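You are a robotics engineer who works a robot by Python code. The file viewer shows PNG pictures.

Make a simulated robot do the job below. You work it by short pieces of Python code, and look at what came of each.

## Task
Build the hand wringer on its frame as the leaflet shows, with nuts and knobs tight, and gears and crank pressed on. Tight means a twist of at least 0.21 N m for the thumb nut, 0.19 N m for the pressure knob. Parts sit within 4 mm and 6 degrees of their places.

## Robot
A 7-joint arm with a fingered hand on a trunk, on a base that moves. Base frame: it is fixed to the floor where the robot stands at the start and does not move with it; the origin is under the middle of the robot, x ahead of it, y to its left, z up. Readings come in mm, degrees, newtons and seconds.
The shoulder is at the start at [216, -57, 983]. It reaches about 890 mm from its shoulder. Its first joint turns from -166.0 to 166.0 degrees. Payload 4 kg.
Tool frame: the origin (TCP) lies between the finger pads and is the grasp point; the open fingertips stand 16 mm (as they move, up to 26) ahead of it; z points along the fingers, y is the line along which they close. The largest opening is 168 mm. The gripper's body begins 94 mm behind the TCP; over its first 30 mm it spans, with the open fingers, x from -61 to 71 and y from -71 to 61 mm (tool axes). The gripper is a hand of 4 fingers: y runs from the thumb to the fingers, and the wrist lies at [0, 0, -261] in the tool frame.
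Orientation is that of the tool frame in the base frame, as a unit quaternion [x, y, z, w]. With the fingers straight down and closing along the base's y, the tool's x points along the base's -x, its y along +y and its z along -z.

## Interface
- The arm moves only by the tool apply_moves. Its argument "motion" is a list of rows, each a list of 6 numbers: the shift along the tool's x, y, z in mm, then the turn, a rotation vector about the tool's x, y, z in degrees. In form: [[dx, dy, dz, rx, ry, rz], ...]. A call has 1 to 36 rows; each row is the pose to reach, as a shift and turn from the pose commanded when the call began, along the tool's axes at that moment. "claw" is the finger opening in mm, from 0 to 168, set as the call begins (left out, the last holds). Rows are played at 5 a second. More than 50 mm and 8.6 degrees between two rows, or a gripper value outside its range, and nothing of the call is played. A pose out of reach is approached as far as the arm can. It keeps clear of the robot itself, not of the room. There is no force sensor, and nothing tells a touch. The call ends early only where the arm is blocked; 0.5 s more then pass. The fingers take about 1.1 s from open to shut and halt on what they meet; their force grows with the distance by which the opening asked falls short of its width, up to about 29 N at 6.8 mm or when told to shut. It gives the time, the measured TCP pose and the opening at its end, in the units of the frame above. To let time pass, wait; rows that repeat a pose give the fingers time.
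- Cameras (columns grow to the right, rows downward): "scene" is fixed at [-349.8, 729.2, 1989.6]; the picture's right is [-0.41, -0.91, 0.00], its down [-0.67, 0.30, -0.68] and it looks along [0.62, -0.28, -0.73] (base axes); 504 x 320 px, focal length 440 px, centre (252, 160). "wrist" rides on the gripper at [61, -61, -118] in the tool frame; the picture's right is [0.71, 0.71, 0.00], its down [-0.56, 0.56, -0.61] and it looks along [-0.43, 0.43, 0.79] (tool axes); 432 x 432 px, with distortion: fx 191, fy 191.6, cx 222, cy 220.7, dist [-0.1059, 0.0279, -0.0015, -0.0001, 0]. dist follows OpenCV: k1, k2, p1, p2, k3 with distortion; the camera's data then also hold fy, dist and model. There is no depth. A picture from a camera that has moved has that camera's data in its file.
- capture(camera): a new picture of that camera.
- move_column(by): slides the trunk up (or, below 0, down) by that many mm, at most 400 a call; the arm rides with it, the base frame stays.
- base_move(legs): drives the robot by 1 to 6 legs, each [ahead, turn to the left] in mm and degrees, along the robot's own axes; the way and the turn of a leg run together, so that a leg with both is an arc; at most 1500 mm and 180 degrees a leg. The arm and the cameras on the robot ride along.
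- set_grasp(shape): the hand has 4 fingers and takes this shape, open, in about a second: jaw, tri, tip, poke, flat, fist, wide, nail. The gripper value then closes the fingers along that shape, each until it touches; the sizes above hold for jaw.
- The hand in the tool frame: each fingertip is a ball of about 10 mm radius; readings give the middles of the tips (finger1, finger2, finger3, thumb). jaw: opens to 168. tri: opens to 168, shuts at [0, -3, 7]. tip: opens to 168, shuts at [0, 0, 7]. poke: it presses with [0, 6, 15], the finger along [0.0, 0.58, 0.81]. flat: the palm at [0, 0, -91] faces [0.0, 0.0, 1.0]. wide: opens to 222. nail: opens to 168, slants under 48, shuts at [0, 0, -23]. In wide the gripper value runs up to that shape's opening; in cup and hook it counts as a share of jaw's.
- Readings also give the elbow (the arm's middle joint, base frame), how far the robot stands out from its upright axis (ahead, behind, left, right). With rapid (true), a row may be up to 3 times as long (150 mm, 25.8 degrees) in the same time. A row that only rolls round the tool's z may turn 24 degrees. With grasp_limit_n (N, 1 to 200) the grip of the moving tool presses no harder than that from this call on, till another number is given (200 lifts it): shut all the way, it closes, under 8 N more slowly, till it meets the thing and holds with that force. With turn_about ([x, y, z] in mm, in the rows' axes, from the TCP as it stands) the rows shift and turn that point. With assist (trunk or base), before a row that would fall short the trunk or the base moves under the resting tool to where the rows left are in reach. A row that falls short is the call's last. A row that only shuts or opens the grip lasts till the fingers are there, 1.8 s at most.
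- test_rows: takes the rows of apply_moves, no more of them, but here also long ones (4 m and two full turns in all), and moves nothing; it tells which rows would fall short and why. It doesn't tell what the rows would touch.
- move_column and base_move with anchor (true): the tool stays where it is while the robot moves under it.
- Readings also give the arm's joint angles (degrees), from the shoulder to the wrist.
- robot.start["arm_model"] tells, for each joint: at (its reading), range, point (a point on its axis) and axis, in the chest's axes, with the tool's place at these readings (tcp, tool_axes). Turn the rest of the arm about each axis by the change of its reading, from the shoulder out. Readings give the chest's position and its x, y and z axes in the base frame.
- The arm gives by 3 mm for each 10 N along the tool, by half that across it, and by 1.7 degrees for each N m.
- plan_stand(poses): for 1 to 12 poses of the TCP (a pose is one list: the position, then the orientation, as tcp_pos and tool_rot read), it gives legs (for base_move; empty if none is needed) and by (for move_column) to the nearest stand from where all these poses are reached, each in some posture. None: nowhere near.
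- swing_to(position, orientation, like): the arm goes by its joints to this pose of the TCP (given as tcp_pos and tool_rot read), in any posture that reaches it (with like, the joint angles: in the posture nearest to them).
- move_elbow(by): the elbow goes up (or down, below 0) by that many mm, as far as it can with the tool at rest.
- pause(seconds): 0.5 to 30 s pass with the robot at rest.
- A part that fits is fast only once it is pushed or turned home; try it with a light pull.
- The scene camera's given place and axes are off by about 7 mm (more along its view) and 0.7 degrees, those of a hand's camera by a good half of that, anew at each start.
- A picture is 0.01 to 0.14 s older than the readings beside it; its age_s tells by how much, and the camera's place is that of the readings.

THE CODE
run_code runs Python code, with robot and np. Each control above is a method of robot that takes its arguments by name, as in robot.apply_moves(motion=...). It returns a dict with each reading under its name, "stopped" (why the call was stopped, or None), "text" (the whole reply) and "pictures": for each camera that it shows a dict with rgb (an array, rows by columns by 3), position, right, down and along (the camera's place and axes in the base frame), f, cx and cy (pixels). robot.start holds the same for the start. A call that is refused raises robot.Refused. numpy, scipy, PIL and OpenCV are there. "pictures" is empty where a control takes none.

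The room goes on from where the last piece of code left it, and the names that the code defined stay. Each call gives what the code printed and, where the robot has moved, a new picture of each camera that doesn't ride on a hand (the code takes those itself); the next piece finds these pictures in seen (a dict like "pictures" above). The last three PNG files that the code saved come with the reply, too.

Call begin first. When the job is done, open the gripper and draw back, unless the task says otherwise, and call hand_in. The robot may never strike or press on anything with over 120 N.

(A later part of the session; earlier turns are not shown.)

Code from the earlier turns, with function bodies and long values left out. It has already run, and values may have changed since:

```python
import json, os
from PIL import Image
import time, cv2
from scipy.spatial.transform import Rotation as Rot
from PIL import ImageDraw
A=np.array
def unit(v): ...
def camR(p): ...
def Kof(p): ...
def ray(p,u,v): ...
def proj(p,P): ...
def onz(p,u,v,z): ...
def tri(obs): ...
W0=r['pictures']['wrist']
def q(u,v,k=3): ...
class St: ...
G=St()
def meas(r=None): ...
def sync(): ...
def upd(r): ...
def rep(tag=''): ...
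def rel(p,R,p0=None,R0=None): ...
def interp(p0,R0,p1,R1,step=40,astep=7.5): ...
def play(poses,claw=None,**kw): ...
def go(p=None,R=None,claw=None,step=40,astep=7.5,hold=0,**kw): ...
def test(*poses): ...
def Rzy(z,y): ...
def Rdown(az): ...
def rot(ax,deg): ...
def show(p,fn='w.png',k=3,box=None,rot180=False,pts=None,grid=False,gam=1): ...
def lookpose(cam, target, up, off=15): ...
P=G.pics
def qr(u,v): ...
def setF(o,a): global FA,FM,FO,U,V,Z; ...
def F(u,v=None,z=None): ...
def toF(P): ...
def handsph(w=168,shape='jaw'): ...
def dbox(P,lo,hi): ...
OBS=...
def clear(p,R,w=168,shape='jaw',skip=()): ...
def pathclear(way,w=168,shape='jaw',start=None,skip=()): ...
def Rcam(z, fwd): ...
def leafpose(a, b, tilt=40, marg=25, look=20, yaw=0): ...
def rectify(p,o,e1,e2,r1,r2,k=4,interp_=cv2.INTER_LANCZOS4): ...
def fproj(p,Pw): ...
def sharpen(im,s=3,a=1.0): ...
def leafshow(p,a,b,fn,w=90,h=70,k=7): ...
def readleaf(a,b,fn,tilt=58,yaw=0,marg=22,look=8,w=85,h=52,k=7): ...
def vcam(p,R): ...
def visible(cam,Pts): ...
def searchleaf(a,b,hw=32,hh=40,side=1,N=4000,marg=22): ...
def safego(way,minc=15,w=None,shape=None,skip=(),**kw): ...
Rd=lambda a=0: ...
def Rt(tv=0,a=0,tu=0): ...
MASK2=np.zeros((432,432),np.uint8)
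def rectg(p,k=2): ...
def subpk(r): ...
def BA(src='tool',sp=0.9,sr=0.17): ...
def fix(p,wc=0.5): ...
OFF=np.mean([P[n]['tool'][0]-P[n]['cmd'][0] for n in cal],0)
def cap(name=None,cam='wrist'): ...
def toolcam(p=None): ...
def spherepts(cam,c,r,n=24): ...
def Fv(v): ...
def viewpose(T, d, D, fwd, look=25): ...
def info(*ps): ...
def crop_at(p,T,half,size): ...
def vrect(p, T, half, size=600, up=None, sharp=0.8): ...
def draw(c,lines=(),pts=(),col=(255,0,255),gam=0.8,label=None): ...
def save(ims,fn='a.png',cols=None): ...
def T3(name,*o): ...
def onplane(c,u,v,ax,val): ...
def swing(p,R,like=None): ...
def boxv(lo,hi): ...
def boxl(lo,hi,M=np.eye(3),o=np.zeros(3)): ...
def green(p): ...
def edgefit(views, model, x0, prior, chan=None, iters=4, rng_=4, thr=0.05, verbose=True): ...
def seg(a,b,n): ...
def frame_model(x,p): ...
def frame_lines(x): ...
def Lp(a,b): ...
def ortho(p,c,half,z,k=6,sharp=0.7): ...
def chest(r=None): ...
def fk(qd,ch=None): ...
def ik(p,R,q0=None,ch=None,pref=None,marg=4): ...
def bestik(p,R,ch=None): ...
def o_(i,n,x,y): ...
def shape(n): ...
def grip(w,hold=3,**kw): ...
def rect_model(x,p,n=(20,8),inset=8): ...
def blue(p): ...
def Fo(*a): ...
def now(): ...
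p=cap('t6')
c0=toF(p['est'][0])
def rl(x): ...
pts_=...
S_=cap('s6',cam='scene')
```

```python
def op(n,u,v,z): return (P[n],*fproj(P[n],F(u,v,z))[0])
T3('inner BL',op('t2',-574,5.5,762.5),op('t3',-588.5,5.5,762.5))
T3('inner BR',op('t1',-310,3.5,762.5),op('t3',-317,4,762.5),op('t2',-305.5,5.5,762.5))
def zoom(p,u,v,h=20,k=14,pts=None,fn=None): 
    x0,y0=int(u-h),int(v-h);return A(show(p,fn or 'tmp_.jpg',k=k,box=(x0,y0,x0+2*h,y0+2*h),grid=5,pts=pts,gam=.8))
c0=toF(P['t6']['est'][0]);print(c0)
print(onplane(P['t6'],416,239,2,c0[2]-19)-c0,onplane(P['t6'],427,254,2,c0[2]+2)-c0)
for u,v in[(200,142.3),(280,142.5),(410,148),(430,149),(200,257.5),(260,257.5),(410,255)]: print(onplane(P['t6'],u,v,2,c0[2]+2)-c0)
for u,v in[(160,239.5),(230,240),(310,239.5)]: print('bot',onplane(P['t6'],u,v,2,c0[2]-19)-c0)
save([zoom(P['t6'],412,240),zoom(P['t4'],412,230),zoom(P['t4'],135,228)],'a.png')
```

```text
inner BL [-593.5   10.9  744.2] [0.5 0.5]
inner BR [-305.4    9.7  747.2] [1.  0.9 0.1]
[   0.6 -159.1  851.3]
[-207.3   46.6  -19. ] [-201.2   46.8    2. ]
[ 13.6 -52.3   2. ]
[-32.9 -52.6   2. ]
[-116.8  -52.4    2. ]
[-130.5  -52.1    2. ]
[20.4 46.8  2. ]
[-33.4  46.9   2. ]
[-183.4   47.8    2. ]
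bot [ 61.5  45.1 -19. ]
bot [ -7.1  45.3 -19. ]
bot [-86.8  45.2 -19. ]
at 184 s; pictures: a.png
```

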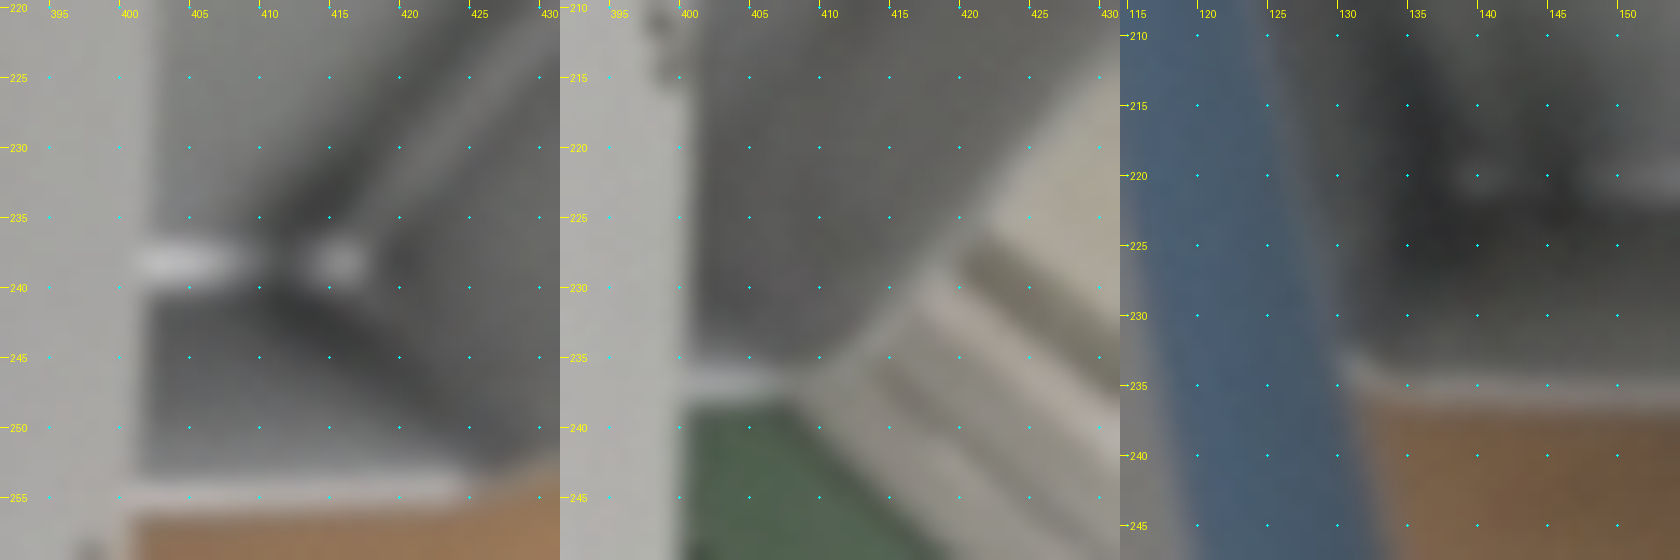

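```python
print(onplane(P['t6'],415.7,238.3,2,c0[2]-14.5)-c0,onplane(P['t4'],420,228.5,2,762)-toF(P['t4']['est'][0]))
go(Fo(56,-160,850),step=20);go(Fo(56,-95,850),step=15,hold=1);now()
p=cap('t7');S_=cap(cam='scene')
show(p,'a.png',k=6,box=(340,180,432,300),gam=.8);show(S_,'b.png',k=6,box=(230,130,400,250))
```

```text
[-199.3   41.2  -14.5] [-207.9   36.1  -23. ]
F [ 56.3 -96.  850.1] cmd [ 56. -95. 850.] w 157.5 tips [[87.5, 0.1, 6.7], [-0.2, 77.3, 8.2], [-77.8, 0.2, 7.9], [0.2, -90.0, 8.3]]
at 187 s; pictures: scene, a.png, b.png
```

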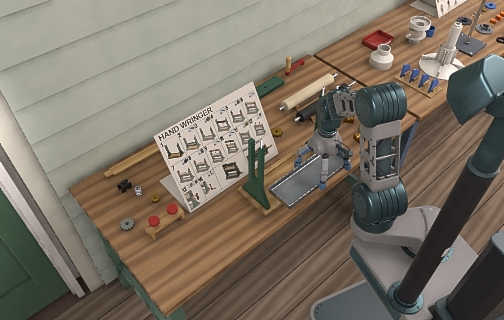

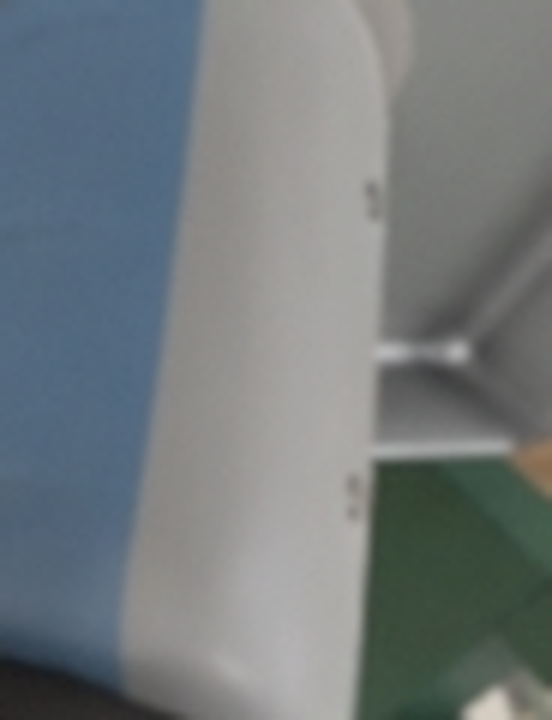

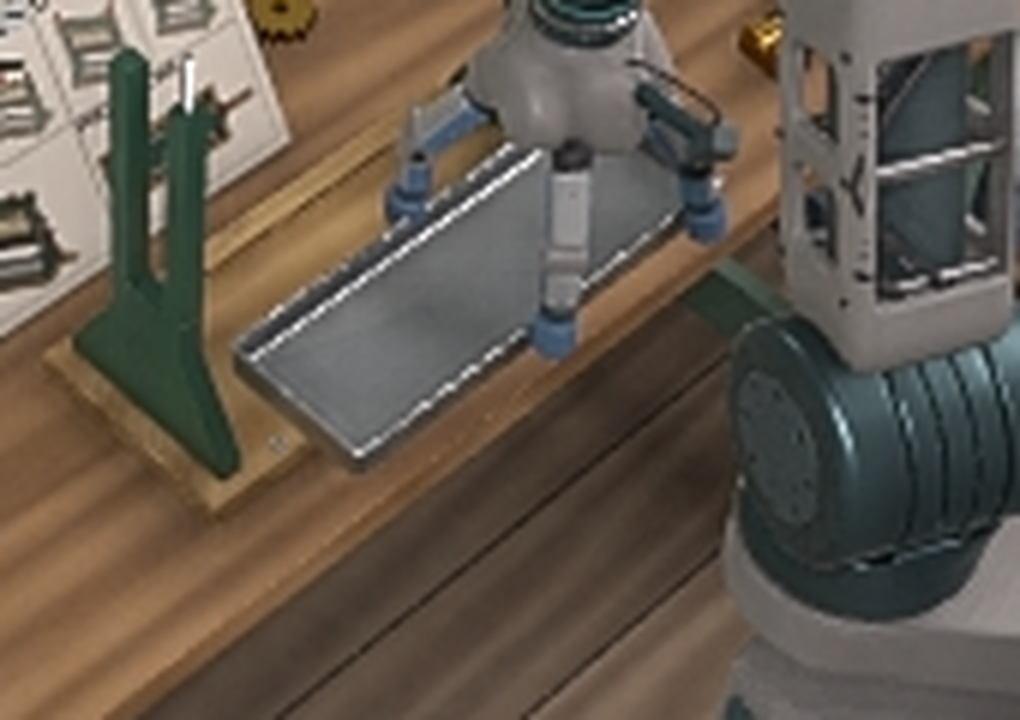

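```python
for v in(-72,-50,-20,2.8):
    go(Fo(55.7,v,850),step=8,hold=1);now()
for z in(820,795,786):
    go(Fo(55.7,2.8,z),step=8,hold=1);now()
p=cap('t8');S_=cap(cam='scene')
show(p,'a.png',k=2.5,box=(0,60,432,300),gam=.8);show(S_,'b.png',k=6,box=(230,110,380,230))
```

```text
F [ 56.6 -70.5 850.3] cmd [ 55.7 -72.  850. ] w 158.7 tips [[87.5, 0.1, 6.7], [-0.2, 77.3, 8.2], [-77.8, 0.2, 7.9], [0.2, -90.0, 8.3]]
F [ 56.1 -49.1 850.4] cmd [ 55.7 -50.  850. ] w 157.7 tips [[87.5, 0.1, 6.7], [-0.2, 77.3, 8.2], [-77.8, 0.2, 7.9], [0.2, -90.0, 8.3]]
F [ 54.3 -18.  850.7] cmd [ 55.7 -20.  850. ] w 157.8 tips [[87.5, 0.1, 6.7], [-0.2, 77.3, 8.2], [-77.8, 0.2, 7.9], [0.2, -90.0, 8.3]]
F [ 55.8   4.2 849.4] cmd [ 55.7   2.8 850. ] w 158.6 tips [[88.5, -0.3, 8.9], [-0.2, 77.3, 8.2], [-77.8, 0.2, 7.9], [0.2, -90.0, 8.3]]
F [ 56.5   5.  819.9] cmd [ 55.7   2.8 820. ] w 158.0 tips [[88.5, -0.3, 8.9], [-0.2, 77.3, 8.2], [-77.8, 0.2, 7.9], [0.2, -90.0, 8.3]]
F [ 56.    4.  794.8] cmd [ 55.7   2.8 795. ] w 157.2 tips [[88.0, 0.2, 6.6], [-0.2, 77.3, 8.2], [-77.8, 0.2, 7.9], [0.2, -90.0, 8.3]]
F [ 55.3   4.7 785.8] cmd [ 55.7   2.8 786. ] w 157.3 tips [[88.0, 0.2, 6.6], [-0.2, 77.3, 8.2], [-77.8, 0.2, 7.9], [0.2, -90.0, 8.3]]
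at 197 s; pictures: scene, a.png, b.png
```

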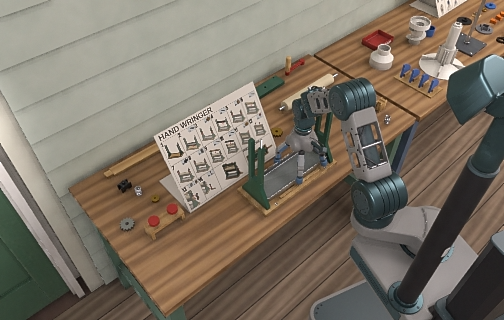

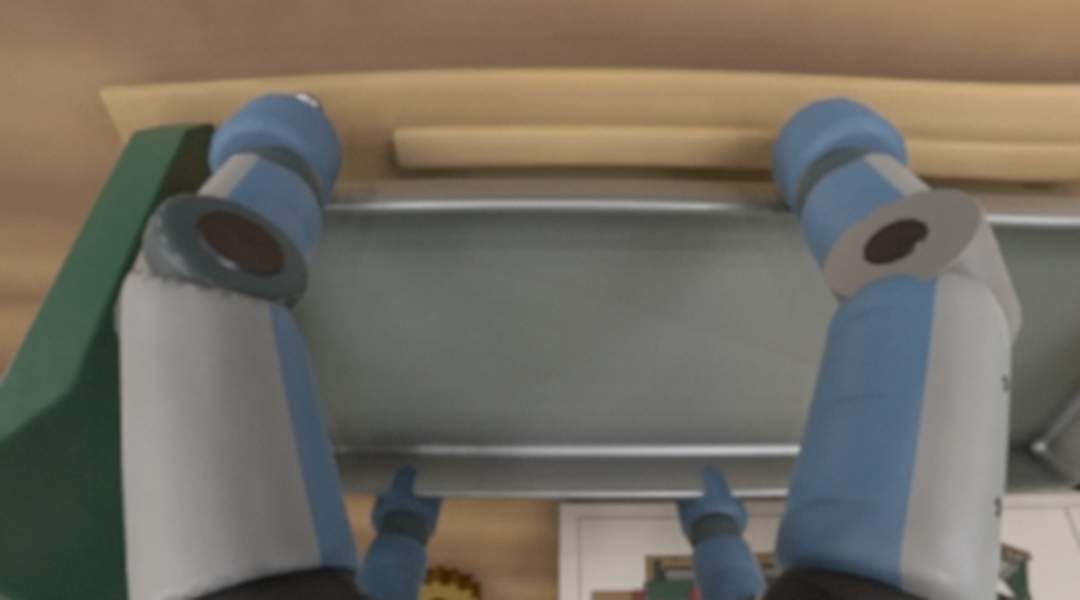

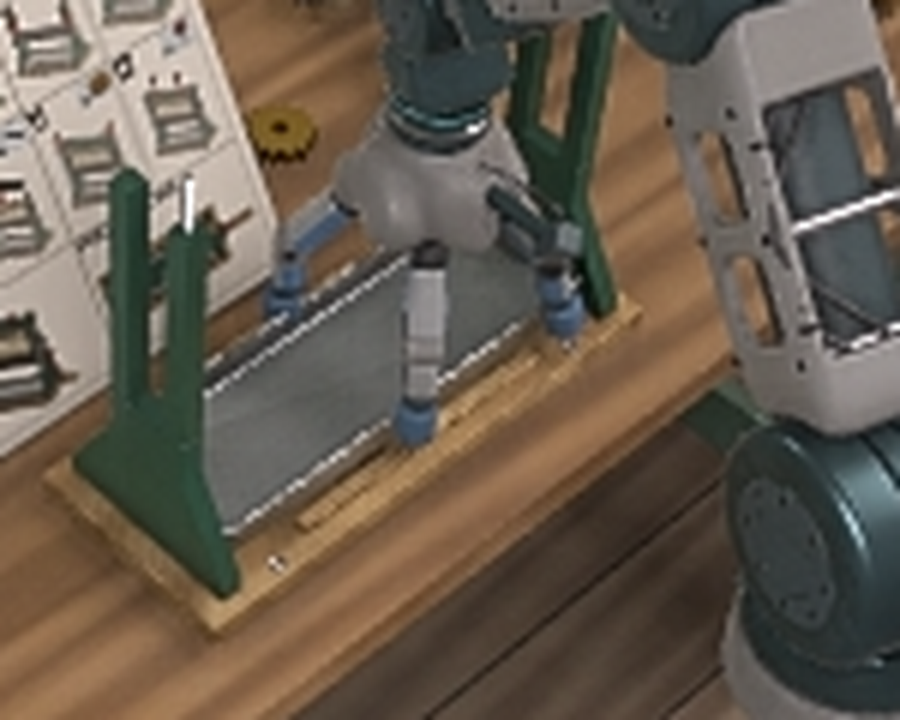

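```python
go(Fo(55.7,1.5,782),step=4,hold=1);now()
go(Fo(55.7,1.5,778.5),step=2,hold=1);now()
grip(168,hold=4);now()
go(Fo(55.7,0,830),step=10);go(Fo(0,20,930),step=30,hold=1);now()
p=cap('t9');save([ortho(p,(0,0),(190,90),781,3)],'a.png')
xt2=edgefit([p],rect_model,[0,0,0,301.7,105,781],[10,10,2,3,2,2],chan=blue,rng_=3)
```

```text
F [ 55.1   3.  782.2] cmd [ 55.7   1.5 782. ] w 157.4 tips [[88.0, 0.2, 6.6], [-0.2, 77.3, 8.2], [-77.1, 0.7, 8.3], [0.2, -90.0, 8.3]]
F [ 57.    2.4 781.6] cmd [ 55.7   1.5 778.5] w 157.3 tips [[88.0, 0.2, 6.6], [-0.2, 77.3, 8.2], [-77.1, 0.7, 8.3], [0.2, -90.0, 8.3]]
F [ 57.4   2.2 780.8] cmd [ 55.7   1.5 778.5] w 163.4 tips [[91.9, -0.4, 7.0], [-0.5, 84.5, 7.4], [-83.0, -0.5, 8.3], [-0.5, -90.9, 7.0]]
F [ -0.   20.5 932.3] cmd [  0.  20. 930.] w 167.9 tips [[94.1, -0.8, 7.2], [-0.3, 92.3, 7.2], [-93.6, 0.4, 7.1], [0.2, -93.7, 7.3]]
n [37] med 0.01 x [-0.01, -0.48, 0.06, 301.7, 103.67, 780.57]
at 205 s; pictures: scene, a.png
```

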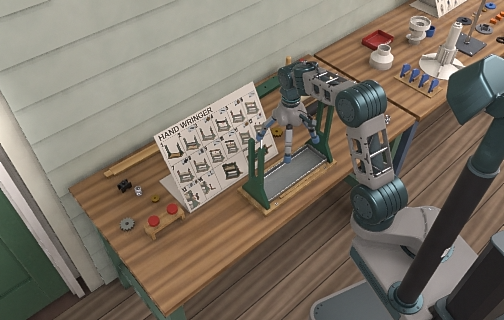

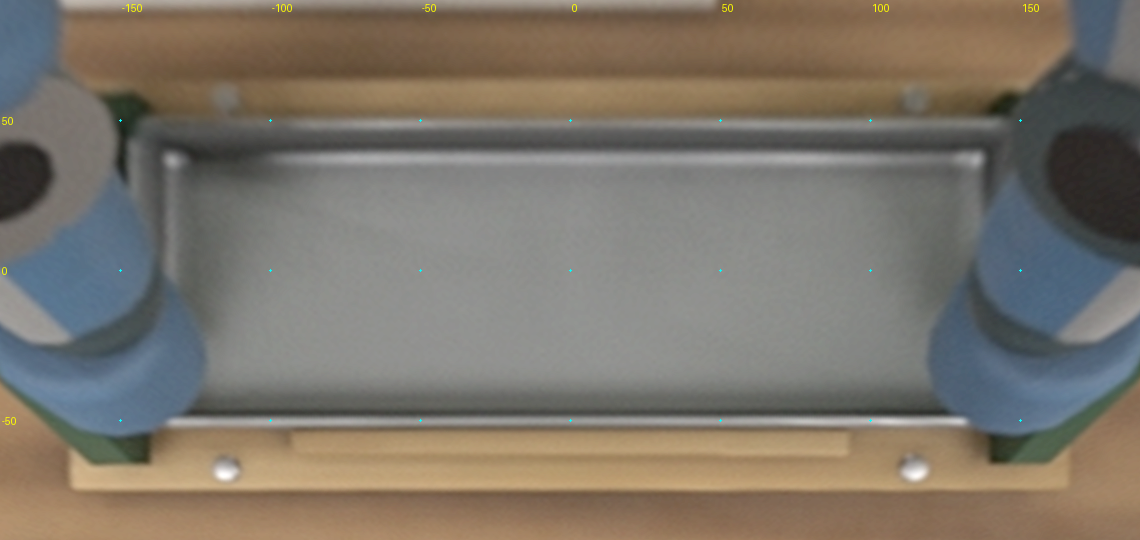

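```python
OBS['tray']=([-150,-52,740],[150,52,783])
def Hpoly(W,L,g,wl):
    a,b,c,d=W/2,L/2,g/2,wl/2
    return A([(-a,-b),(-c,-b),(-c,-d),(c,-d),(c,-b),(a,-b),(a,b),(c,b),(c,d),(-c,d),(-c,b),(-a,b)])
def Hboxes(W,L,g,wl,z0,z1): return [([-W/2,-L/2,z0],[-g/2,L/2,z1]),([g/2,-L/2,z0],[W/2,L/2,z1]),([-W/2,-wl/2,z0],[W/2,wl/2,z1])]
def prism_lines(poly,z0,z1):
    L=[]
    for a,b in zip(poly,np.roll(poly,-1,0)): L+=[A([[*a,z0],[*b,z0]]),A([[*a,z1],[*b,z1]]),A([[*a,z0],[*a,z1]])]
    return L
def hidden(Pts,c,boxes,eps=0.15):
    h=np.zeros(len(Pts),bool);d=c-Pts;d=np.where(abs(d)<1e-9,1e-9,d)
    for lo,hi in boxes:
        t1=(A(lo)+eps-Pts)/d;t2=(A(hi)-eps-Pts)/d
        tn=np.minimum(t1,t2).max(1);tf=np.maximum(t1,t2).min(1);h|=(tn<tf)&(tf>0)&(tn<1)
    return h
def fingermask(p,dil=3):
    f=p['rgb'].astype(np.float32);b=((f[...,2]-f[...,0])/(f.sum(2)+30)>0.075).astype(np.uint8)
    b=cv2.morphologyEx(b,cv2.MORPH_OPEN,np.ones((3,3)));m=1-cv2.dilate(b,np.ones((2*dil+1,2*dil+1)));m[300:]=0
    return m
class Obj:
    # x=[pos(3), rotvec deg(3), dims...]; geo(dims)->(lines,boxes); frame 'F' (bench) or 'T' (tool)
    def __init__(s,geo,x,R0=np.eye(3),fr='F',excl=None): s.geo=geo;s.x=A(x,float);s.R0=R0;s.fr=fr;s.excl=excl
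    def pose(s,p=None,x=None):
        x=s.x if x is None else x;R=Rot.from_rotvec(np.radians(x[3:6])).as_matrix()@s.R0
        if s.fr=='F': return F(x[:3]),FM@R
        tp,tR=p['est'] if isinstance(p,dict) else p;return tp+tR@x[:3],tR@R
    def samples(s,p,ds=1.5,trim=1.2):
        lines,boxes=s.geo(s.x[6:]);o,R=s.pose(p);idx=[]
        for i,(a,b) in enumerate(lines):
            l=np.linalg.norm(b-a)
            if l<=2*trim: idx.append((i,.5));continue
            n=max(1,int((l-2*trim)/ds));idx+=[(i,t) for t in (trim+(l-2*trim)*(np.arange(n)+.5)/n)/l]
        idx=A(idx);L=A(lines)[idx[:,0].astype(int)];Pt=L[:,0]+(L[:,1]-L[:,0])*idx[:,1:]
        c=R.T@(p['position']-o);ok=~hidden(Pt,c,boxes)
        dv=L[:,1]-L[:,0];dv/=np.linalg.norm(dv,axis=1)[:,None];vv=Pt-c;vv/=np.linalg.norm(vv,axis=1)[:,None];ok&=abs((dv*vv).sum(1))<.97
        if s.excl: ok&=~s.excl(Pt)
        return idx[ok]
    def pts(s,p,idx,x=None):
        x=s.x if x is None else x;lines,_=s.geo(x[6:]);o,R=s.pose(p,x);L=A(lines)[idx[:,0].astype(int)]
        d=L[:,1]-L[:,0];a=L[:,0]+d*idx[:,1:];b=a+d/np.linalg.norm(d,axis=1)[:,None]*.5
        return np.stack([a,b],1)@R.T+o
    def fit(s,views,prior,rng_=3,rounds=2,**kw):
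        xs=s.x.copy()
        for r_ in range(rounds):
            ids={id(p):s.samples(p) for p in views}
            s.x=edgefit(views,lambda x,p:s.pts(p,ids[id(p)],x),s.x,prior,rng_=rng_ if r_==0 else 2,iters=4 if r_==0 else 2,verbose=r_==rounds-1,**kw)
        return s.x
def overlay(p,objs,T=None,half=35,size=450,label=None,up=None):
    if T is None: T=toF(objs[0].pose(p)[0])
    c=vrect(p,T,half,size,up=up);im=Image.fromarray(draw(c,label=label));d=ImageDraw.Draw(im)
    for ob,col in zip(objs,['magenta','cyan','red','white']):
        for u,v in fproj(c,ob.pts(p,ob.samples(p,ds=1.2,trim=.3))[:,0]): d.rectangle([u-.5,v-.5,u+.5,v+.5],fill=col)
    return A(im)
def Hgeo(d):
    W,L,g,wl,h=d;return prism_lines(Hpoly(W,L,g,wl),0,h),Hboxes(W,L,g,wl,0,h)
notch=lambda Pt:(abs(Pt[:,1])<8)&(Pt[:,2]>5)
vs=[P[n] for n in('r2','r3','r4')]
B1=Obj(Hgeo,[349.6,-46.5,738,0,0,-7.3,27.5,42,16.5,27,26],excl=notch);B1.fit(vs,[5,5,3,.01,.01,5,2,2,2,2,3],thr=.03)
B2=Obj(Hgeo,[402,50,738,0,0,36,*B1.x[6:]],excl=notch);B2.fit(vs,[5,5,3,.01,.01,5,2,2,2,2,3],thr=.03,rng_=5)
save([overlay(p,[b],size=400) for b in(B1,B2) for p in vs],'a.png',3)
```

```text
n [86, 89, 173] med 0.2 x [349.92, -46.48, 740.97, 0.0, 0.0, -7.89, 24.81, 41.32, 15.28, 26.58, 23.78]
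n [196, 225, 133] med 0.2 x [403.35, 53.02, 733.09, 0.0, -0.0, 37.75, 22.36, 42.62, 22.27, 29.01, 24.26]
at 205 s; pictures: a.png
```

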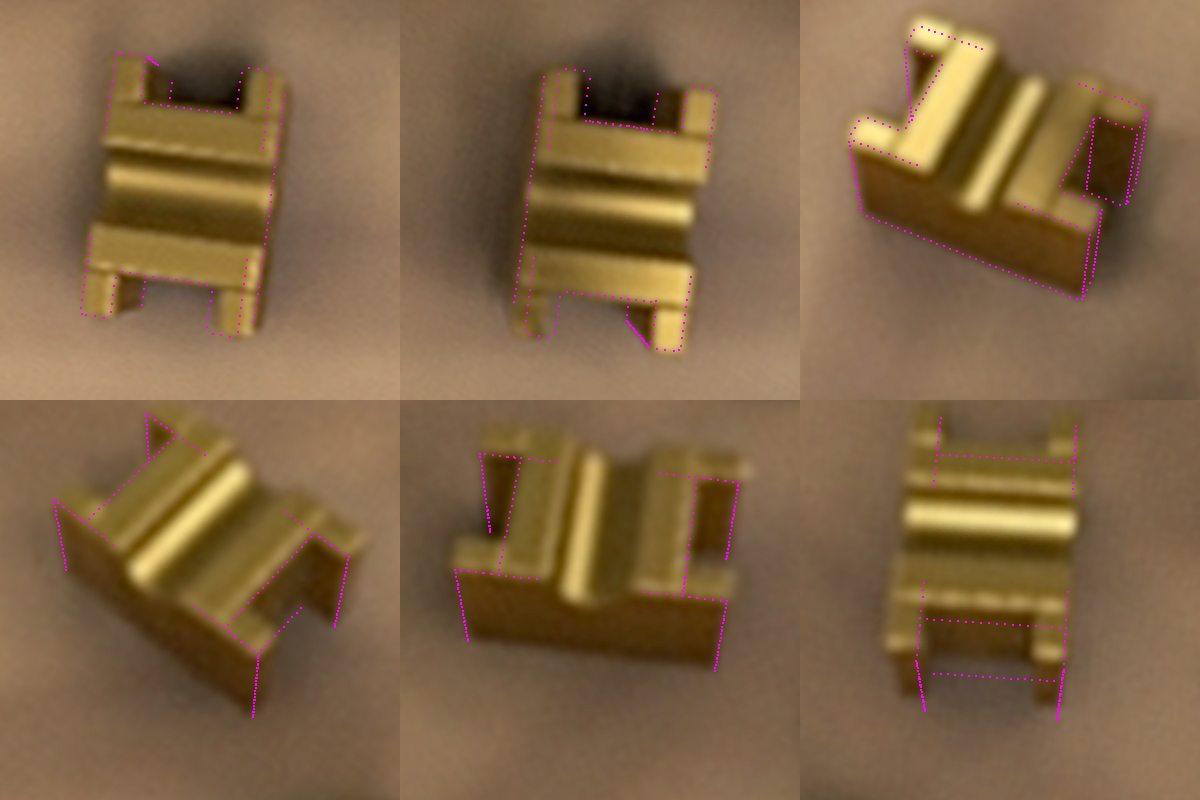

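```python
def Box(lo,hi,ids=None,cut=(),M=None,o=None): return dict(t='b',lo=A(lo,float),hi=A(hi,float),ids=ids,cut=cut,M=M,o=o)
def Cyl(c,ax,r,a0,a1,ids=None,cut=(),nseg=4): return dict(t='c',c=A(c,float),ax=ax,r=r,a0=a0,a1=a1,ids=ids,cut=cut,nseg=nseg)
def isect(s_,o,d):
    if s_['t']=='b':
        if s_['M'] is not None: o=(o-s_['o'])@s_['M'];d=d@s_['M']
        inv=1/np.where(abs(d)<1e-9,1e-9,d);t1=(s_['lo']-o)*inv;t2=(s_['hi']-o)*inv
        a=np.minimum(t1,t2);b=np.maximum(t1,t2);return a.max(1),b.min(1),a.argmax(1),b.argmin(1)
    ax=s_['ax'];i,j=[k for k in range(3) if k!=ax];ox,oy=o[i]-s_['c'][0],o[j]-s_['c'][1];dx,dy=d[:,i],d[:,j]
    a=dx*dx+dy*dy+1e-12;b=ox*dx+oy*dy;disc=b*b-a*(ox*ox+oy*oy-s_['r']**2);sq=np.sqrt(np.maximum(disc,0))
    t1=np.where(disc>0,(-b-sq)/a,1e9);t2=np.where(disc>0,(-b+sq)/a,-1e9)
    inv=1/np.where(abs(d[:,ax])<1e-9,1e-9,d[:,ax]);s1=(s_['a0']-o[ax])*inv;s2=(s_['a1']-o[ax])*inv;sa=np.minimum(s1,s2);sb=np.maximum(s1,s2)
    k=np.clip(((ox*dy-oy*dx)/np.sqrt(a)/s_['r']+1)/2*s_['nseg'],0,s_['nseg']-1e-6).astype(int)+1
    return np.maximum(t1,sa),np.minimum(t2,sb),np.where(sa>t1,0,k),np.where(sb<t2,0,k)
def cast(sol,o,d):
    best=np.full(len(d),1e8);lab=np.zeros(len(d),int)
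    for s_ in sol:
        tn,tf,fi,_=isect(s_,o,d);l=(s_['ids'] or 1)+fi
        for c in s_['cut']:
            cn,cf,_,fo=isect(c,o,d);m=(cn<=tn)&(cf>tn)&(cn<cf);tn=np.where(m,cf,tn);l=np.where(m,c['ids']+fo,l)
        h=(tn<tf)&(tn>0)&(tn<best);best=np.where(h,tn,best);lab=np.where(h,l,lab)
    return lab
_RAY={}
def pixrays(ss):
    if ss not in _RAY:
        g=(np.arange(432*ss)+.5)/ss-.5;uu,vv=np.meshgrid(g,g)
        xy=cv2.undistortPointsIter(np.stack([uu,vv],-1).reshape(-1,1,2),Kof(W0),A(W0['dist'],float),None,None,(3,30,1e-8)).reshape(432*ss,432*ss,2)
        _RAY[ss]=np.concatenate([xy,np.ones_like(xy[...,:1])],-1)
    return _RAY[ss]
class M3:
    def __init__(s,geo,x,R0=np.eye(3),fr='F'): s.geo=geo;s.x=A(x,float);s.R0=R0;s.fr=fr
    pose=Obj.pose
    def labels(s,p,box,x=None,ss=3):
        x=s.x if x is None else x;o,R=s.pose(p,x);x0,y0,x1,y1=box
        d=pixrays(ss)[y0*ss:y1*ss,x0*ss:x1*ss];sh=d.shape[:2]
        return cast(s.geo(x[6:]),R.T@(p['position']-o),d.reshape(-1,3)@(camR(p).T@R)).reshape(sh)
    def roi(s,p,pad):
        m=s.labels(p,(0,0,432,432),ss=1)>0;m=cv2.dilate(m.astype(np.uint8),cv2.getStructuringElement(cv2.MORPH_ELLIPSE,(2*pad+1,)*2))
        m&=p['mask'] if 'mask' in p else (MASK2 if p['w']>160 and 'sh' not in p else fingermask(p))
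        ys,xs=np.nonzero(m)
        if not len(xs): return None
        b=(max(xs.min()-3,0),max(ys.min()-3,0),min(xs.max()+4,432),min(ys.max()+4,432));return b,m[b[1]:b[3],b[0]:b[2]]>0
    def fit(s,views,prior,lum=0.35,sig=1.1,iters=(2.5,1.2,0,0,0),pad=6,verbose=True,ss=3):
        prior=A(prior,float);free=np.nonzero(prior>0)[0];x0=s.x.copy()
        for bl in iters:
          for rep_ in range(2):
            H=np.diag(1/prior[free]**2);g=(x0-s.x)[free]/prior[free]**2;rs=[]
            for p in views:
                ro=s.roi(p,pad+int(2*bl))
                if ro is None: continue
                b,m=ro;im=p['rgb'].astype(np.float32)
                if bl: im=cv2.GaussianBlur(im,(0,0),bl)
                im=im[b[1]:b[3],b[0]:b[2]];sg=np.hypot(sig,bl);lab=s.labels(p,b,ss=ss)
                def soft(a): return cv2.GaussianBlur(cv2.resize(a.astype(np.float32),(b[2]-b[0],b[3]-b[1]),interpolation=cv2.INTER_AREA),(0,0),sg,borderType=cv2.BORDER_REPLICATE)
                ids=np.unique(lab);ids=ids[ids>0];yy,xx=np.nonzero(m);xx=(xx-xx.mean())/30;yy=(yy-yy.mean())/30
                bgm=soft(lab==0)[m];pol=np.stack([xx*0+1,xx,yy,xx*xx,xx*yy,yy*yy],1)
                Bm=np.concatenate([np.stack([soft(lab==i)[m] for i in ids],1),pol*bgm[:,None]],1);Y=im[m]
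                e1=unit(np.median(Y[bgm>.9],0)) if (bgm>.9).sum()>5 else unit([1,1,1]);Wc=np.eye(3)-(1-lum)*np.outer(e1,e1);Y=Y@Wc
                w=np.ones(len(Y))
                for _ in range(3):
                    BtW=Bm.T*w;Gi=np.linalg.inv(BtW@Bm+1e-2*np.eye(Bm.shape[1]));Cc=Gi@(BtW@Y);r=Y-Bm@Cc;n2=(r**2).sum(1);sc=max(np.median(n2),4.);w=1/(1+n2/(4*sc))
                bgc=pol@Cc[len(ids):];lut=np.zeros((200,3),np.float32);lut[1:]=Cc[:len(ids)].mean(0);lut[ids]=Cc[:len(ids)]
                def pred(x):
                    l=s.labels(p,b,x,ss=ss);return soft(lut[l])[m]+soft(l==0)[m][:,None]*bgc
                J=[]
                for k in free:
                    h=(0.8 if 3<=k<6 else 0.35)*getattr(s,'hs',{}).get(k,1);xa=s.x.copy();xb=s.x.copy();xa[k]+=h;xb[k]-=h;j=(pred(xa)-pred(xb))/(2*h);j=j-Bm@(Gi@((Bm.T*w)@j));J.append((j*np.sqrt(w)[:,None]).ravel())
                J=A(J);kk=1/(sc*12*(sg/1.1)**2);H+=J@J.T*kk;g+=J@(r*np.sqrt(w)[:,None]).ravel()*kk;rs.append(np.sqrt(sc))
            s.x[free]+=np.linalg.solve(H,g)
        s.sd=np.sqrt(np.diag(np.linalg.inv(H)));s.res=rs
        if verbose: print('x',s.x.round(2).tolist(),'sd',s.sd.round(2).tolist(),'res',np.round(rs,1).tolist())
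        return s.x
def ov(p,objs,T=None,half=35,size=400,label=None,up=None,dots=3):
    if T is None: T=toF(objs[0].pose(p)[0])+[0,0,12]
    c=vrect(p,T,half,size,up=up);im=draw(c,label=label).copy()
    g=np.arange(size);uu,vv=np.meshgrid(g,g);d=np.stack([(uu-c['cx'])/c['f'],(vv-c['cy'])/c['f'],uu*0+1.],-1).reshape(-1,3)@camR(c).T
    for ob,col in zip(objs,[(255,0,255),(0,255,255),(255,0,0),(255,255,255)]):
        o,R=ob.pose(p);l=cast(ob.geo(ob.x[6:]),R.T@(p['position']-o),d@R).reshape(size,size)
        l=np.where(l>=100,100+(l-100)//10*10+((l%10)>0),l)
        e=(l!=np.roll(l,1,0))|(l!=np.roll(l,1,1));e&=((uu//dots+vv//dots)%2==0);im[e]=col
    return im
def Hsol(d,top=True,bot=False,peg=False):
    W,L,g,wl,h=d[:5];cut=[]
    if top: cut.append(Cyl([0,h+d[6]],0,d[5],-50,50,ids=100,nseg=7))
    if bot: cut.append(Cyl([0,-d[6]],0,d[5],-50,50,ids=110,nseg=2))
    S=[Box(lo,hi,ids=i,cut=cut) for (lo,hi),i in zip(Hboxes(W,L,g,wl,0,h),(1,1,1))]
    if peg: S.append(Cyl([0,0],2,d[7],h,h+d[8],ids=120,nseg=3))
    return S
t0=time.time()
B1=M3(Hsol,[349.6,-46.5,738,0,0,-7.3,27.5,42,16.5,27,26,7,1]);B1.fit(vs,[5,5,3,0,0,5,2,2,2,2,3,2,2]);print(time.time()-t0)
B2=M3(Hsol,[402,50,738,0,0,36,*B1.x[6:]]);B2.fit(vs,[5,5,3,0,0,5,2,2,2,2,3,2,2])
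save([ov(p,[b]) for b in(B1,B2) for p in vs],'a.png',3)
```

```text
x [349.8, -46.93, 741.89, 0.0, 0.0, -7.38, 25.81, 40.54, 18.96, 25.98, 23.67, 8.45, 1.07] sd [0.08, 0.05, 0.57, 0.18, 0.16, 0.25, 0.27, 0.2, 0.6, 0.1, 0.39] res [4.9, 7.1, 5.7]
32.23988747596741
x [402.78, 51.2, 742.04, 0.0, 0.0, 37.25, 26.73, 40.98, 16.36, 27.86, 21.96, 8.25, 2.56] sd [0.06, 0.07, 0.34, 0.14, 0.13, 0.23, 0.25, 0.27, 0.36, 0.15, 0.17] res [3.3, 3.1, 2.8]
at 205 s; pictures: a.png
```

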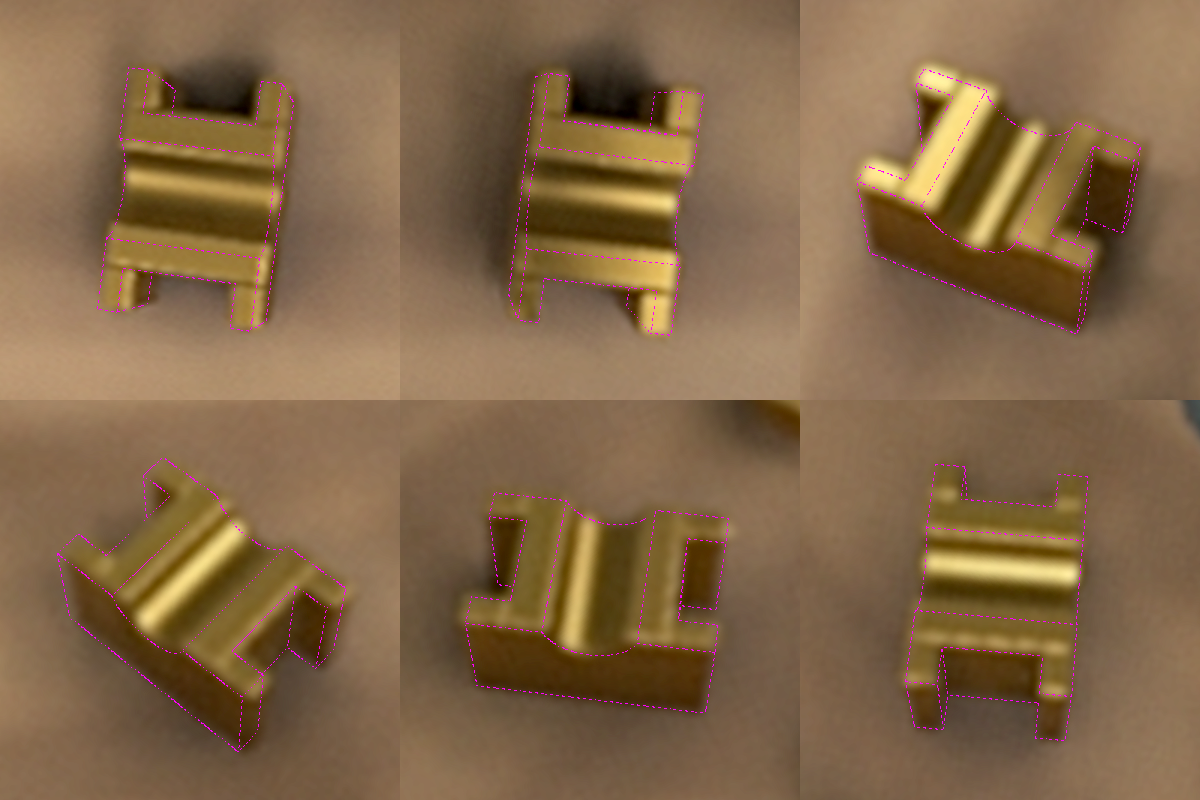

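```python
TZ=741.
BD=[27,41,16.4,27.2,23,8.2,2.3]
def Ry(ang,tilt=0):
    # fingers down, tool y at 'ang' degrees from +U (counter-clockwise from above); tilt about tool y
    R=Rzy([0,0,-1],U*np.cos(np.radians(ang))+V*np.sin(np.radians(ang)));return R@rot([0,1,0],tilt)
OFF=A([-0.2,-0.1,0.2])
ok=safego([(F(0,-130,1000),Rt(0)),(F(150,-170,1120),Rt(5)),(F(330,-80,1050),Ry(172.6)),(Fo(349.8,-46.9,850),Ry(172.6))]);rep()
shape('tip');grip(60)
go(Fo(349.8,-46.9,800),step=20,hold=1);now()
p=cap('g1');B1=M3(Hsol,[349.8,-46.9,TZ,0,0,-7.4,*BD]);B1.fit([p],[5,5,0,0,0,5,0,0,0,0,0,0,0],iters=(1.5,0))
save([cv2.resize(p['rgb'],(600,600)),ov(p,[B1],size=600)],'a.png')
```

```text
t=213.6 tcp [ 595.8 -163.1  850. ] err [ 0.5 -0.8  0.2] rerr [0.1 0.1 0. ] w 167.9 stop None J [ 92.7 -89.8  78.1  12.2 -24.4  89.8 -78.5]
F [350.7 -46.5 799.4] cmd [349.8 -46.9 800. ] w 59.1 tips [[124.1, -0.2, -12.4], [0.3, 39.0, 6.1], [-123.5, -0.5, -11.6], [0.0, -38.9, 6.8]]
x [348.57, -45.99, 741.0, 0.0, 0.0, -7.37, 27.0, 41.0, 16.4, 27.2, 23.0, 8.2, 2.3] sd [0.08, 0.07, 0.23] res [3.2]
at 218 s; pictures: scene, a.png
```

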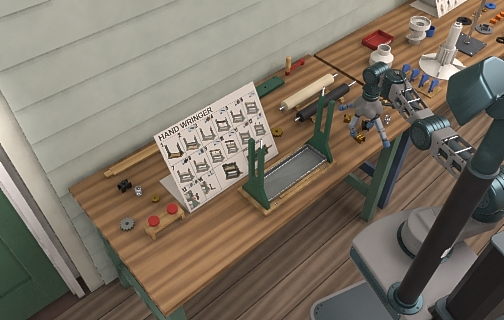

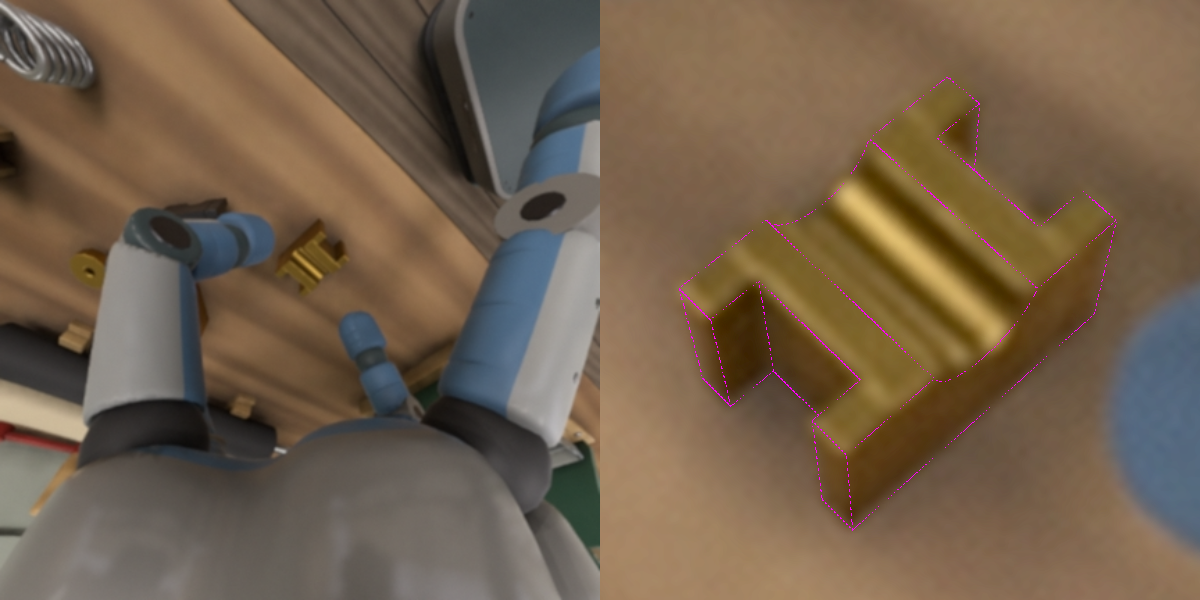

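```python
def pinch_close(n=29): 
    grip(0,hold=5,grasp_limit_n=n)
go(Fo(349.5,-46.6,775),step=10,claw=48);go(Fo(349.5,-46.6,760),step=5,hold=2);now()
pinch_close(25);now();pg=cap('g2')
go(Fo(349.5,-46.6,790),step=6);go(Fo(349.5,-70,880),step=25,hold=1);now()
p=cap('g3')
def inhand(obj,pg):
    o,R=obj.pose();tp,tR=pg['est'];return M3(obj.geo,[*(tR.T@(o-tp)),0,0,0,*obj.x[6:]],tR.T@R,'T')
B1.x[:3]=[349.5,-46.6,742]
H=inhand(B1,pg);print(H.x[:3],H.R0.round(2).tolist())
H.R0=np.round(H.R0);H.fit([p],[3,3,3,3,5,3,0,0,0,0,0,0,0],iters=(1.5,0,0))
save([ov(pg,[H],size=500),ov(p,[H],size=500)],'a.png')
```

```text
F [350.2 -45.8 760.1] cmd [349.5 -46.6 760. ] w 47.1 tips [[124.5, -0.4, -13.6], [-0.5, 33.2, 6.8], [-123.7, 0.1, -12.7], [0.0, -33.0, 7.3]]
F [350.2 -45.7 759.8] cmd [349.5 -46.6 760. ] w 23.1 tips [[100.3, 0.3, 3.4], [0.3, 22.9, 5.9], [-100.7, 0.3, 4.7], [0.1, -17.0, 6.1]]
F [347.9 -71.4 880.6] cmd [349.5 -70.  880. ] w 23.5 tips [[97.4, 0.3, 5.5], [-0.5, 20.8, 6.5], [-96.8, -0.1, 5.2], [0.1, -17.0, 6.1]]
[ 0.5  0.3 17.9] [[-0.0, -1.0, 0.0], [-1.0, 0.0, 0.0], [-0.0, -0.0, -1.0]]
x [-0.47, 1.96, 18.47, 0.62, -1.69, -0.06, 27.0, 41.0, 16.4, 27.2, 23.0, 8.2, 2.3] sd [0.21, 0.21, 0.38, 0.43, 0.36, 0.23] res [3.3]
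at 225 s; pictures: scene, a.png
```

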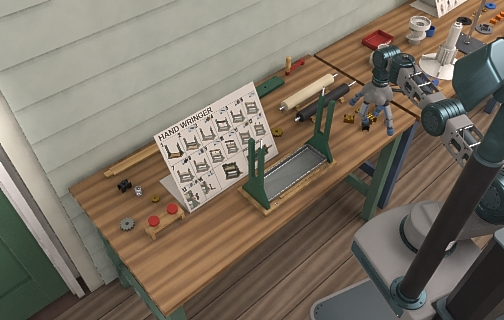

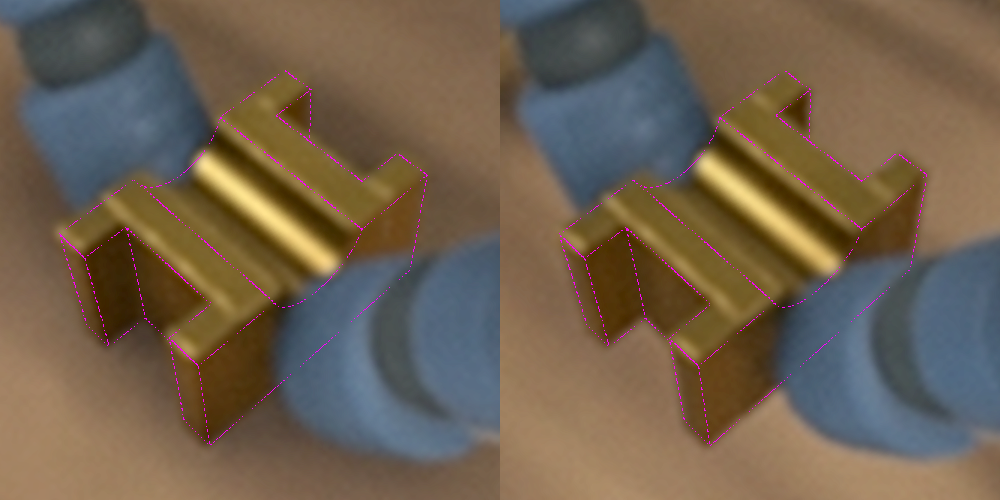

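```python
def toolfor(H,o,R):
    Rh=Rot.from_rotvec(np.radians(H.x[3:6])).as_matrix()@H.R0;tR=FM@R@Rh.T
    return F(o)-tR@H.x[:3]-OFF,tR
def objnow(H,p=None):
    o,R=H.pose(p or meas());return toF(o),np.degrees(Rot.from_matrix(FM.T@R).as_rotvec())
def repose(p,R):
    qq,e=bestik(p,R);print('like',qq,round(e,2));swing(p,R,qq);rep()
go(Fo(349.5,-120,1000),step=30)
repose(Fo(300,-140,1090),Ry(180))
I3=np.eye(3)
tp,tR=toolfor(H,[159.8,0,1075],I3)
print(toF(tp),pathclear([(tp+Z*20,tR),(tp,tR)],30,'tip'),test((tp+Z*20,tR),(tp,tR))[:100])
go(tp+Z*15,tR,step=25);go(tp,tR,step=10,hold=1);rep();p=cap('h1')
def Psol(d):
    t,s_,w,sg,zl=d;return [Box([-t/2,k*s_ if k>0 else -s_-w,zl],[t/2,s_+w if k>0 else -s_,0],ids=1+4*(k>0)) for k in(-1,1)]+[Cyl([0,sg*21.5],2,3.6,0,36,ids=120,nseg=5)]
PR=M3(Psol,[159.8,0,1030,0,0,0,14.5,14.3,15,1,-170])
save([ov(p,[PR,H],T=[160,0,1050],half=60,size=700)],'a.png')
```

```text
like [  23.1   -7.4   -7.5  101.9    0.1   85.6 -123. ] 0.0
 t=229.8 tcp [ 490.9 -142.6 1090.2] err [-0.8 -0.3  0.4] rerr [-0.2 -0.1 -0.1] w 23.6 stop None J [  24.5  -10.2   -7.7  102.3    1.2   85.1 -122.6]
[ 161.9    0.3 1093.2] [(np.float64(35.7), 'studR'), (np.float64(21.1), 'studR')] every row is in reach
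fingertips at the last pose, as now bent (base frame): [[492.0, 2.0, 1091.0], 
 t=233.0 tcp [ 585.6   29.6 1094.3] err [ 1.1 -1.5  1.1] rerr [-0.1 -0.1 -0.2] w 23.5 stop None J [  -7.1    3.5   10.2   80.9   10.8   90.6 -114.2]
at 233 s; pictures: scene, a.png
```

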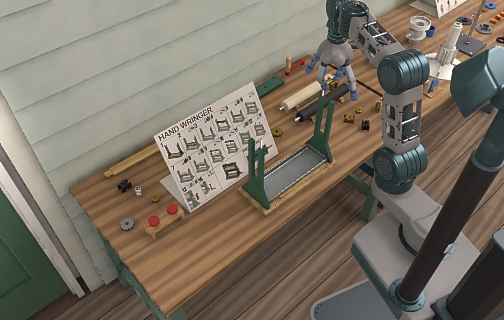

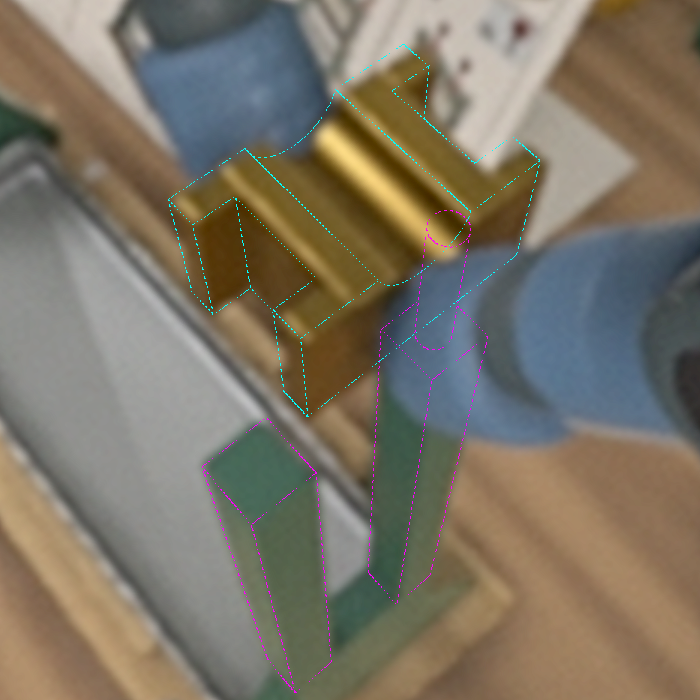

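```python
def pseudo(p,kind,excl=(),dil=3):
    f=p['rgb'].astype(np.float32);R_,G_,B_=f[...,0],f[...,1],f[...,2]
    c={'green':np.clip(G_-R_,-2,14)*8+20,'brass':np.clip((G_-B_)/(R_+G_+B_+20),.09,.22)*900}[kind]
    d=dict(p);d['rgb']=np.repeat(c[...,None],3,2);m=fingermask(p)
    for ob in excl: m&=1-cv2.dilate((ob.labels(p,(0,0,432,432),ss=1)>0).astype(np.uint8),np.ones((2*dil+1,)*2))
    d['mask']=m;return d
def fitpost(PM,p,excl=()):
    Q=M3(PM.geo,PM.x.copy());Q.x[-1]=-60
    d=pseudo(p,'green',excl);d['mask']&=cv2.dilate((M3(PM.geo,[*PM.x[:-1],-40]).labels(p,(0,0,432,432),ss=1)>0).astype(np.uint8),np.ones((11,11)))
    Q.fit([d],[2,2,0,0,0,0,0,0,0,0,0],lum=1,iters=(0,0),verbose=False);return Q
def refit(H,p,excl=(),pr=(2,.5,1,2,5,2),**kw):
    d=dict(p);m=fingermask(p);own=cv2.dilate((H.labels(p,(0,0,432,432),ss=1)>0).astype(np.uint8),np.ones((1,1)))
    d['mask']=m;x0=H.x.copy()
    H.fit([d],list(pr)+[0]*(len(H.x)-6),iters=(0,0),verbose=False,pad=3,**kw);print('in hand',H.x[:6].round(2).tolist(),np.round(H.res,1))
print(G.last['fingertips']);refit(H,p);Q=fitpost(PR,p,[H]);print('post',Q.x[:2].round(2).tolist(),Q.sd.round(2).tolist())
tp,tR=toolfor(H,[159.8,0,1034],I3);go(tp+Z*15,tR,step=10);go(tp,tR,step=5,hold=2);now()
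p=cap('h2');refit(H,p);Q=fitpost(PR,p,[H]);print('post',Q.x[:2].round(2).tolist(),Q.sd.round(2).tolist(),'block',objnow(H,p))
save([ov(p,[Q,H],T=[160,0,1038],half=40,size=700),draw(vrect(p,[160,0,1038],40,700))],'a.png')
```

```text
[[97.4, 0.3, 5.5], [0.3, 19.7, 4.9], [-96.8, -0.1, 5.2], [0.0, -19.0, 5.9]]
in hand [-0.53, 1.36, 18.72, -0.95, -0.16, 0.23] [5.4]
post [159.85, -0.37] [0.12, 0.09]
F [ 161.1   -0.5 1052.6] cmd [ 160.9   -0.5 1052.7] w 23.5 tips [[97.4, 0.3, 5.5], [0.3, 19.7, 4.9], [-96.8, -0.1, 5.2], [0.0, -19.0, 5.9]]
in hand [-0.39, 1.08, 17.89, -1.72, -0.95, 0.32] [6.1]
post [159.81, -0.23] [0.07, 0.04] block (array([ 160.2,   -0.2, 1034.8]), array([ 0.7,  0.8, -0.1]))
at 235 s; pictures: scene, a.png
```

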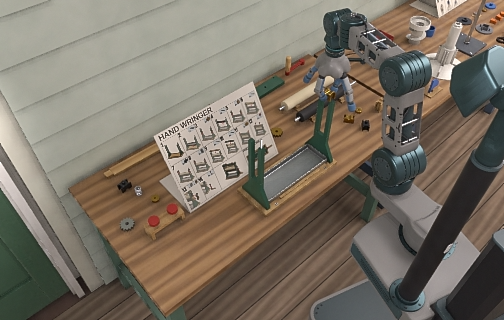

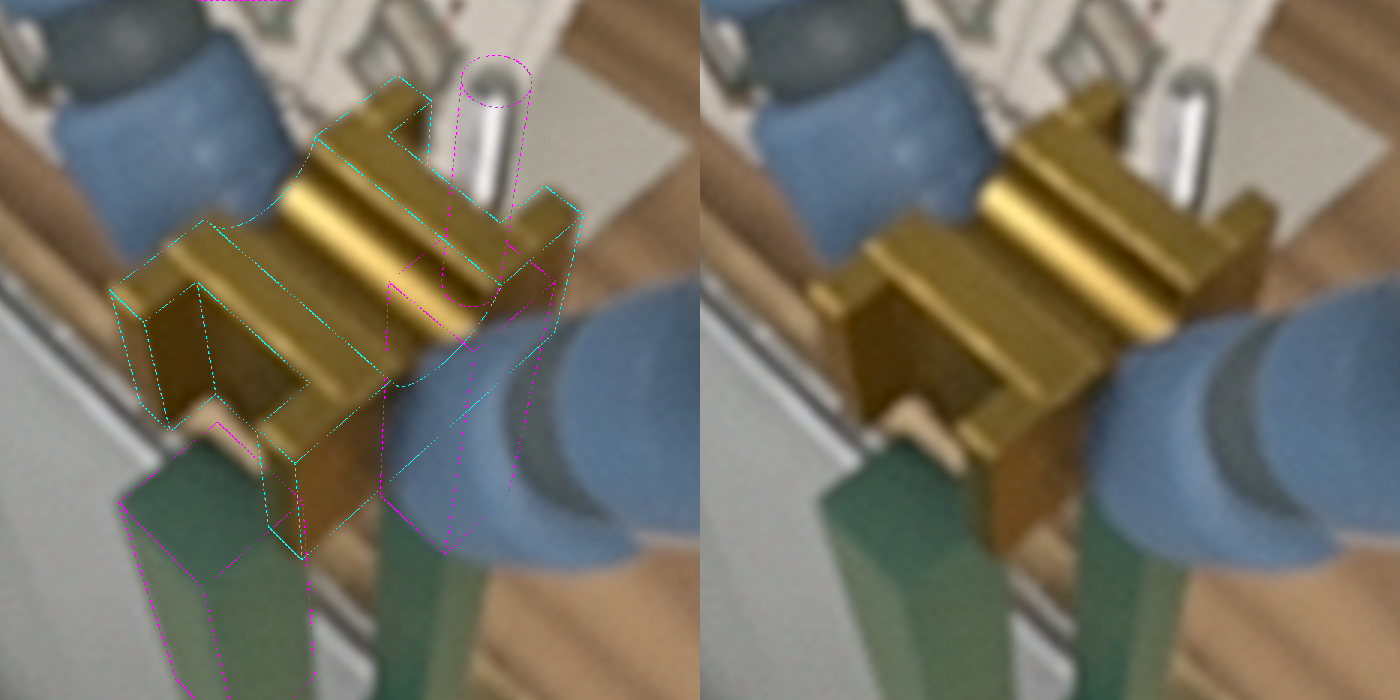

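```python
def err(): return (meas()[0]-G.p-OFF)@FM
def descend(dz,step=2,lim=2.2,chunk=3,v=True):
    done=0
    while done<dz-1e-6:
        d=min(chunk,dz-done);go(G.p-Z*d,step=step,hold=1);done+=d;e=err()
        if v: print('z %.1f'%toF(G.p)[2],e,G.last['grip_width'])
        if e[2]>lim: return False
    return True
go(G.p-U*.4)
ok=descend(12)
p=cap('h3');refit(H,p);print(objnow(H,p))
save([ov(p,[PR,H],T=[160,0,1030],half=40,size=500)],'a.png')
```

```text
z 1049.5 [0.7 0.7 0.4] 23.5
z 1046.5 [-0.4  0.6 -0.2] 23.5
z 1043.5 [-0.2 -0.1 -1. ] 23.5
z 1040.5 [-1.2  0.7 -1.1] 23.5
in hand [-0.54, 1.43, 17.66, -2.51, -1.6, 0.54] [6.]
(array([ 158.7,    0.3, 1022.5]), array([ 1.4,  1.6, -0.3]))
at 238 s; pictures: scene, a.png
```

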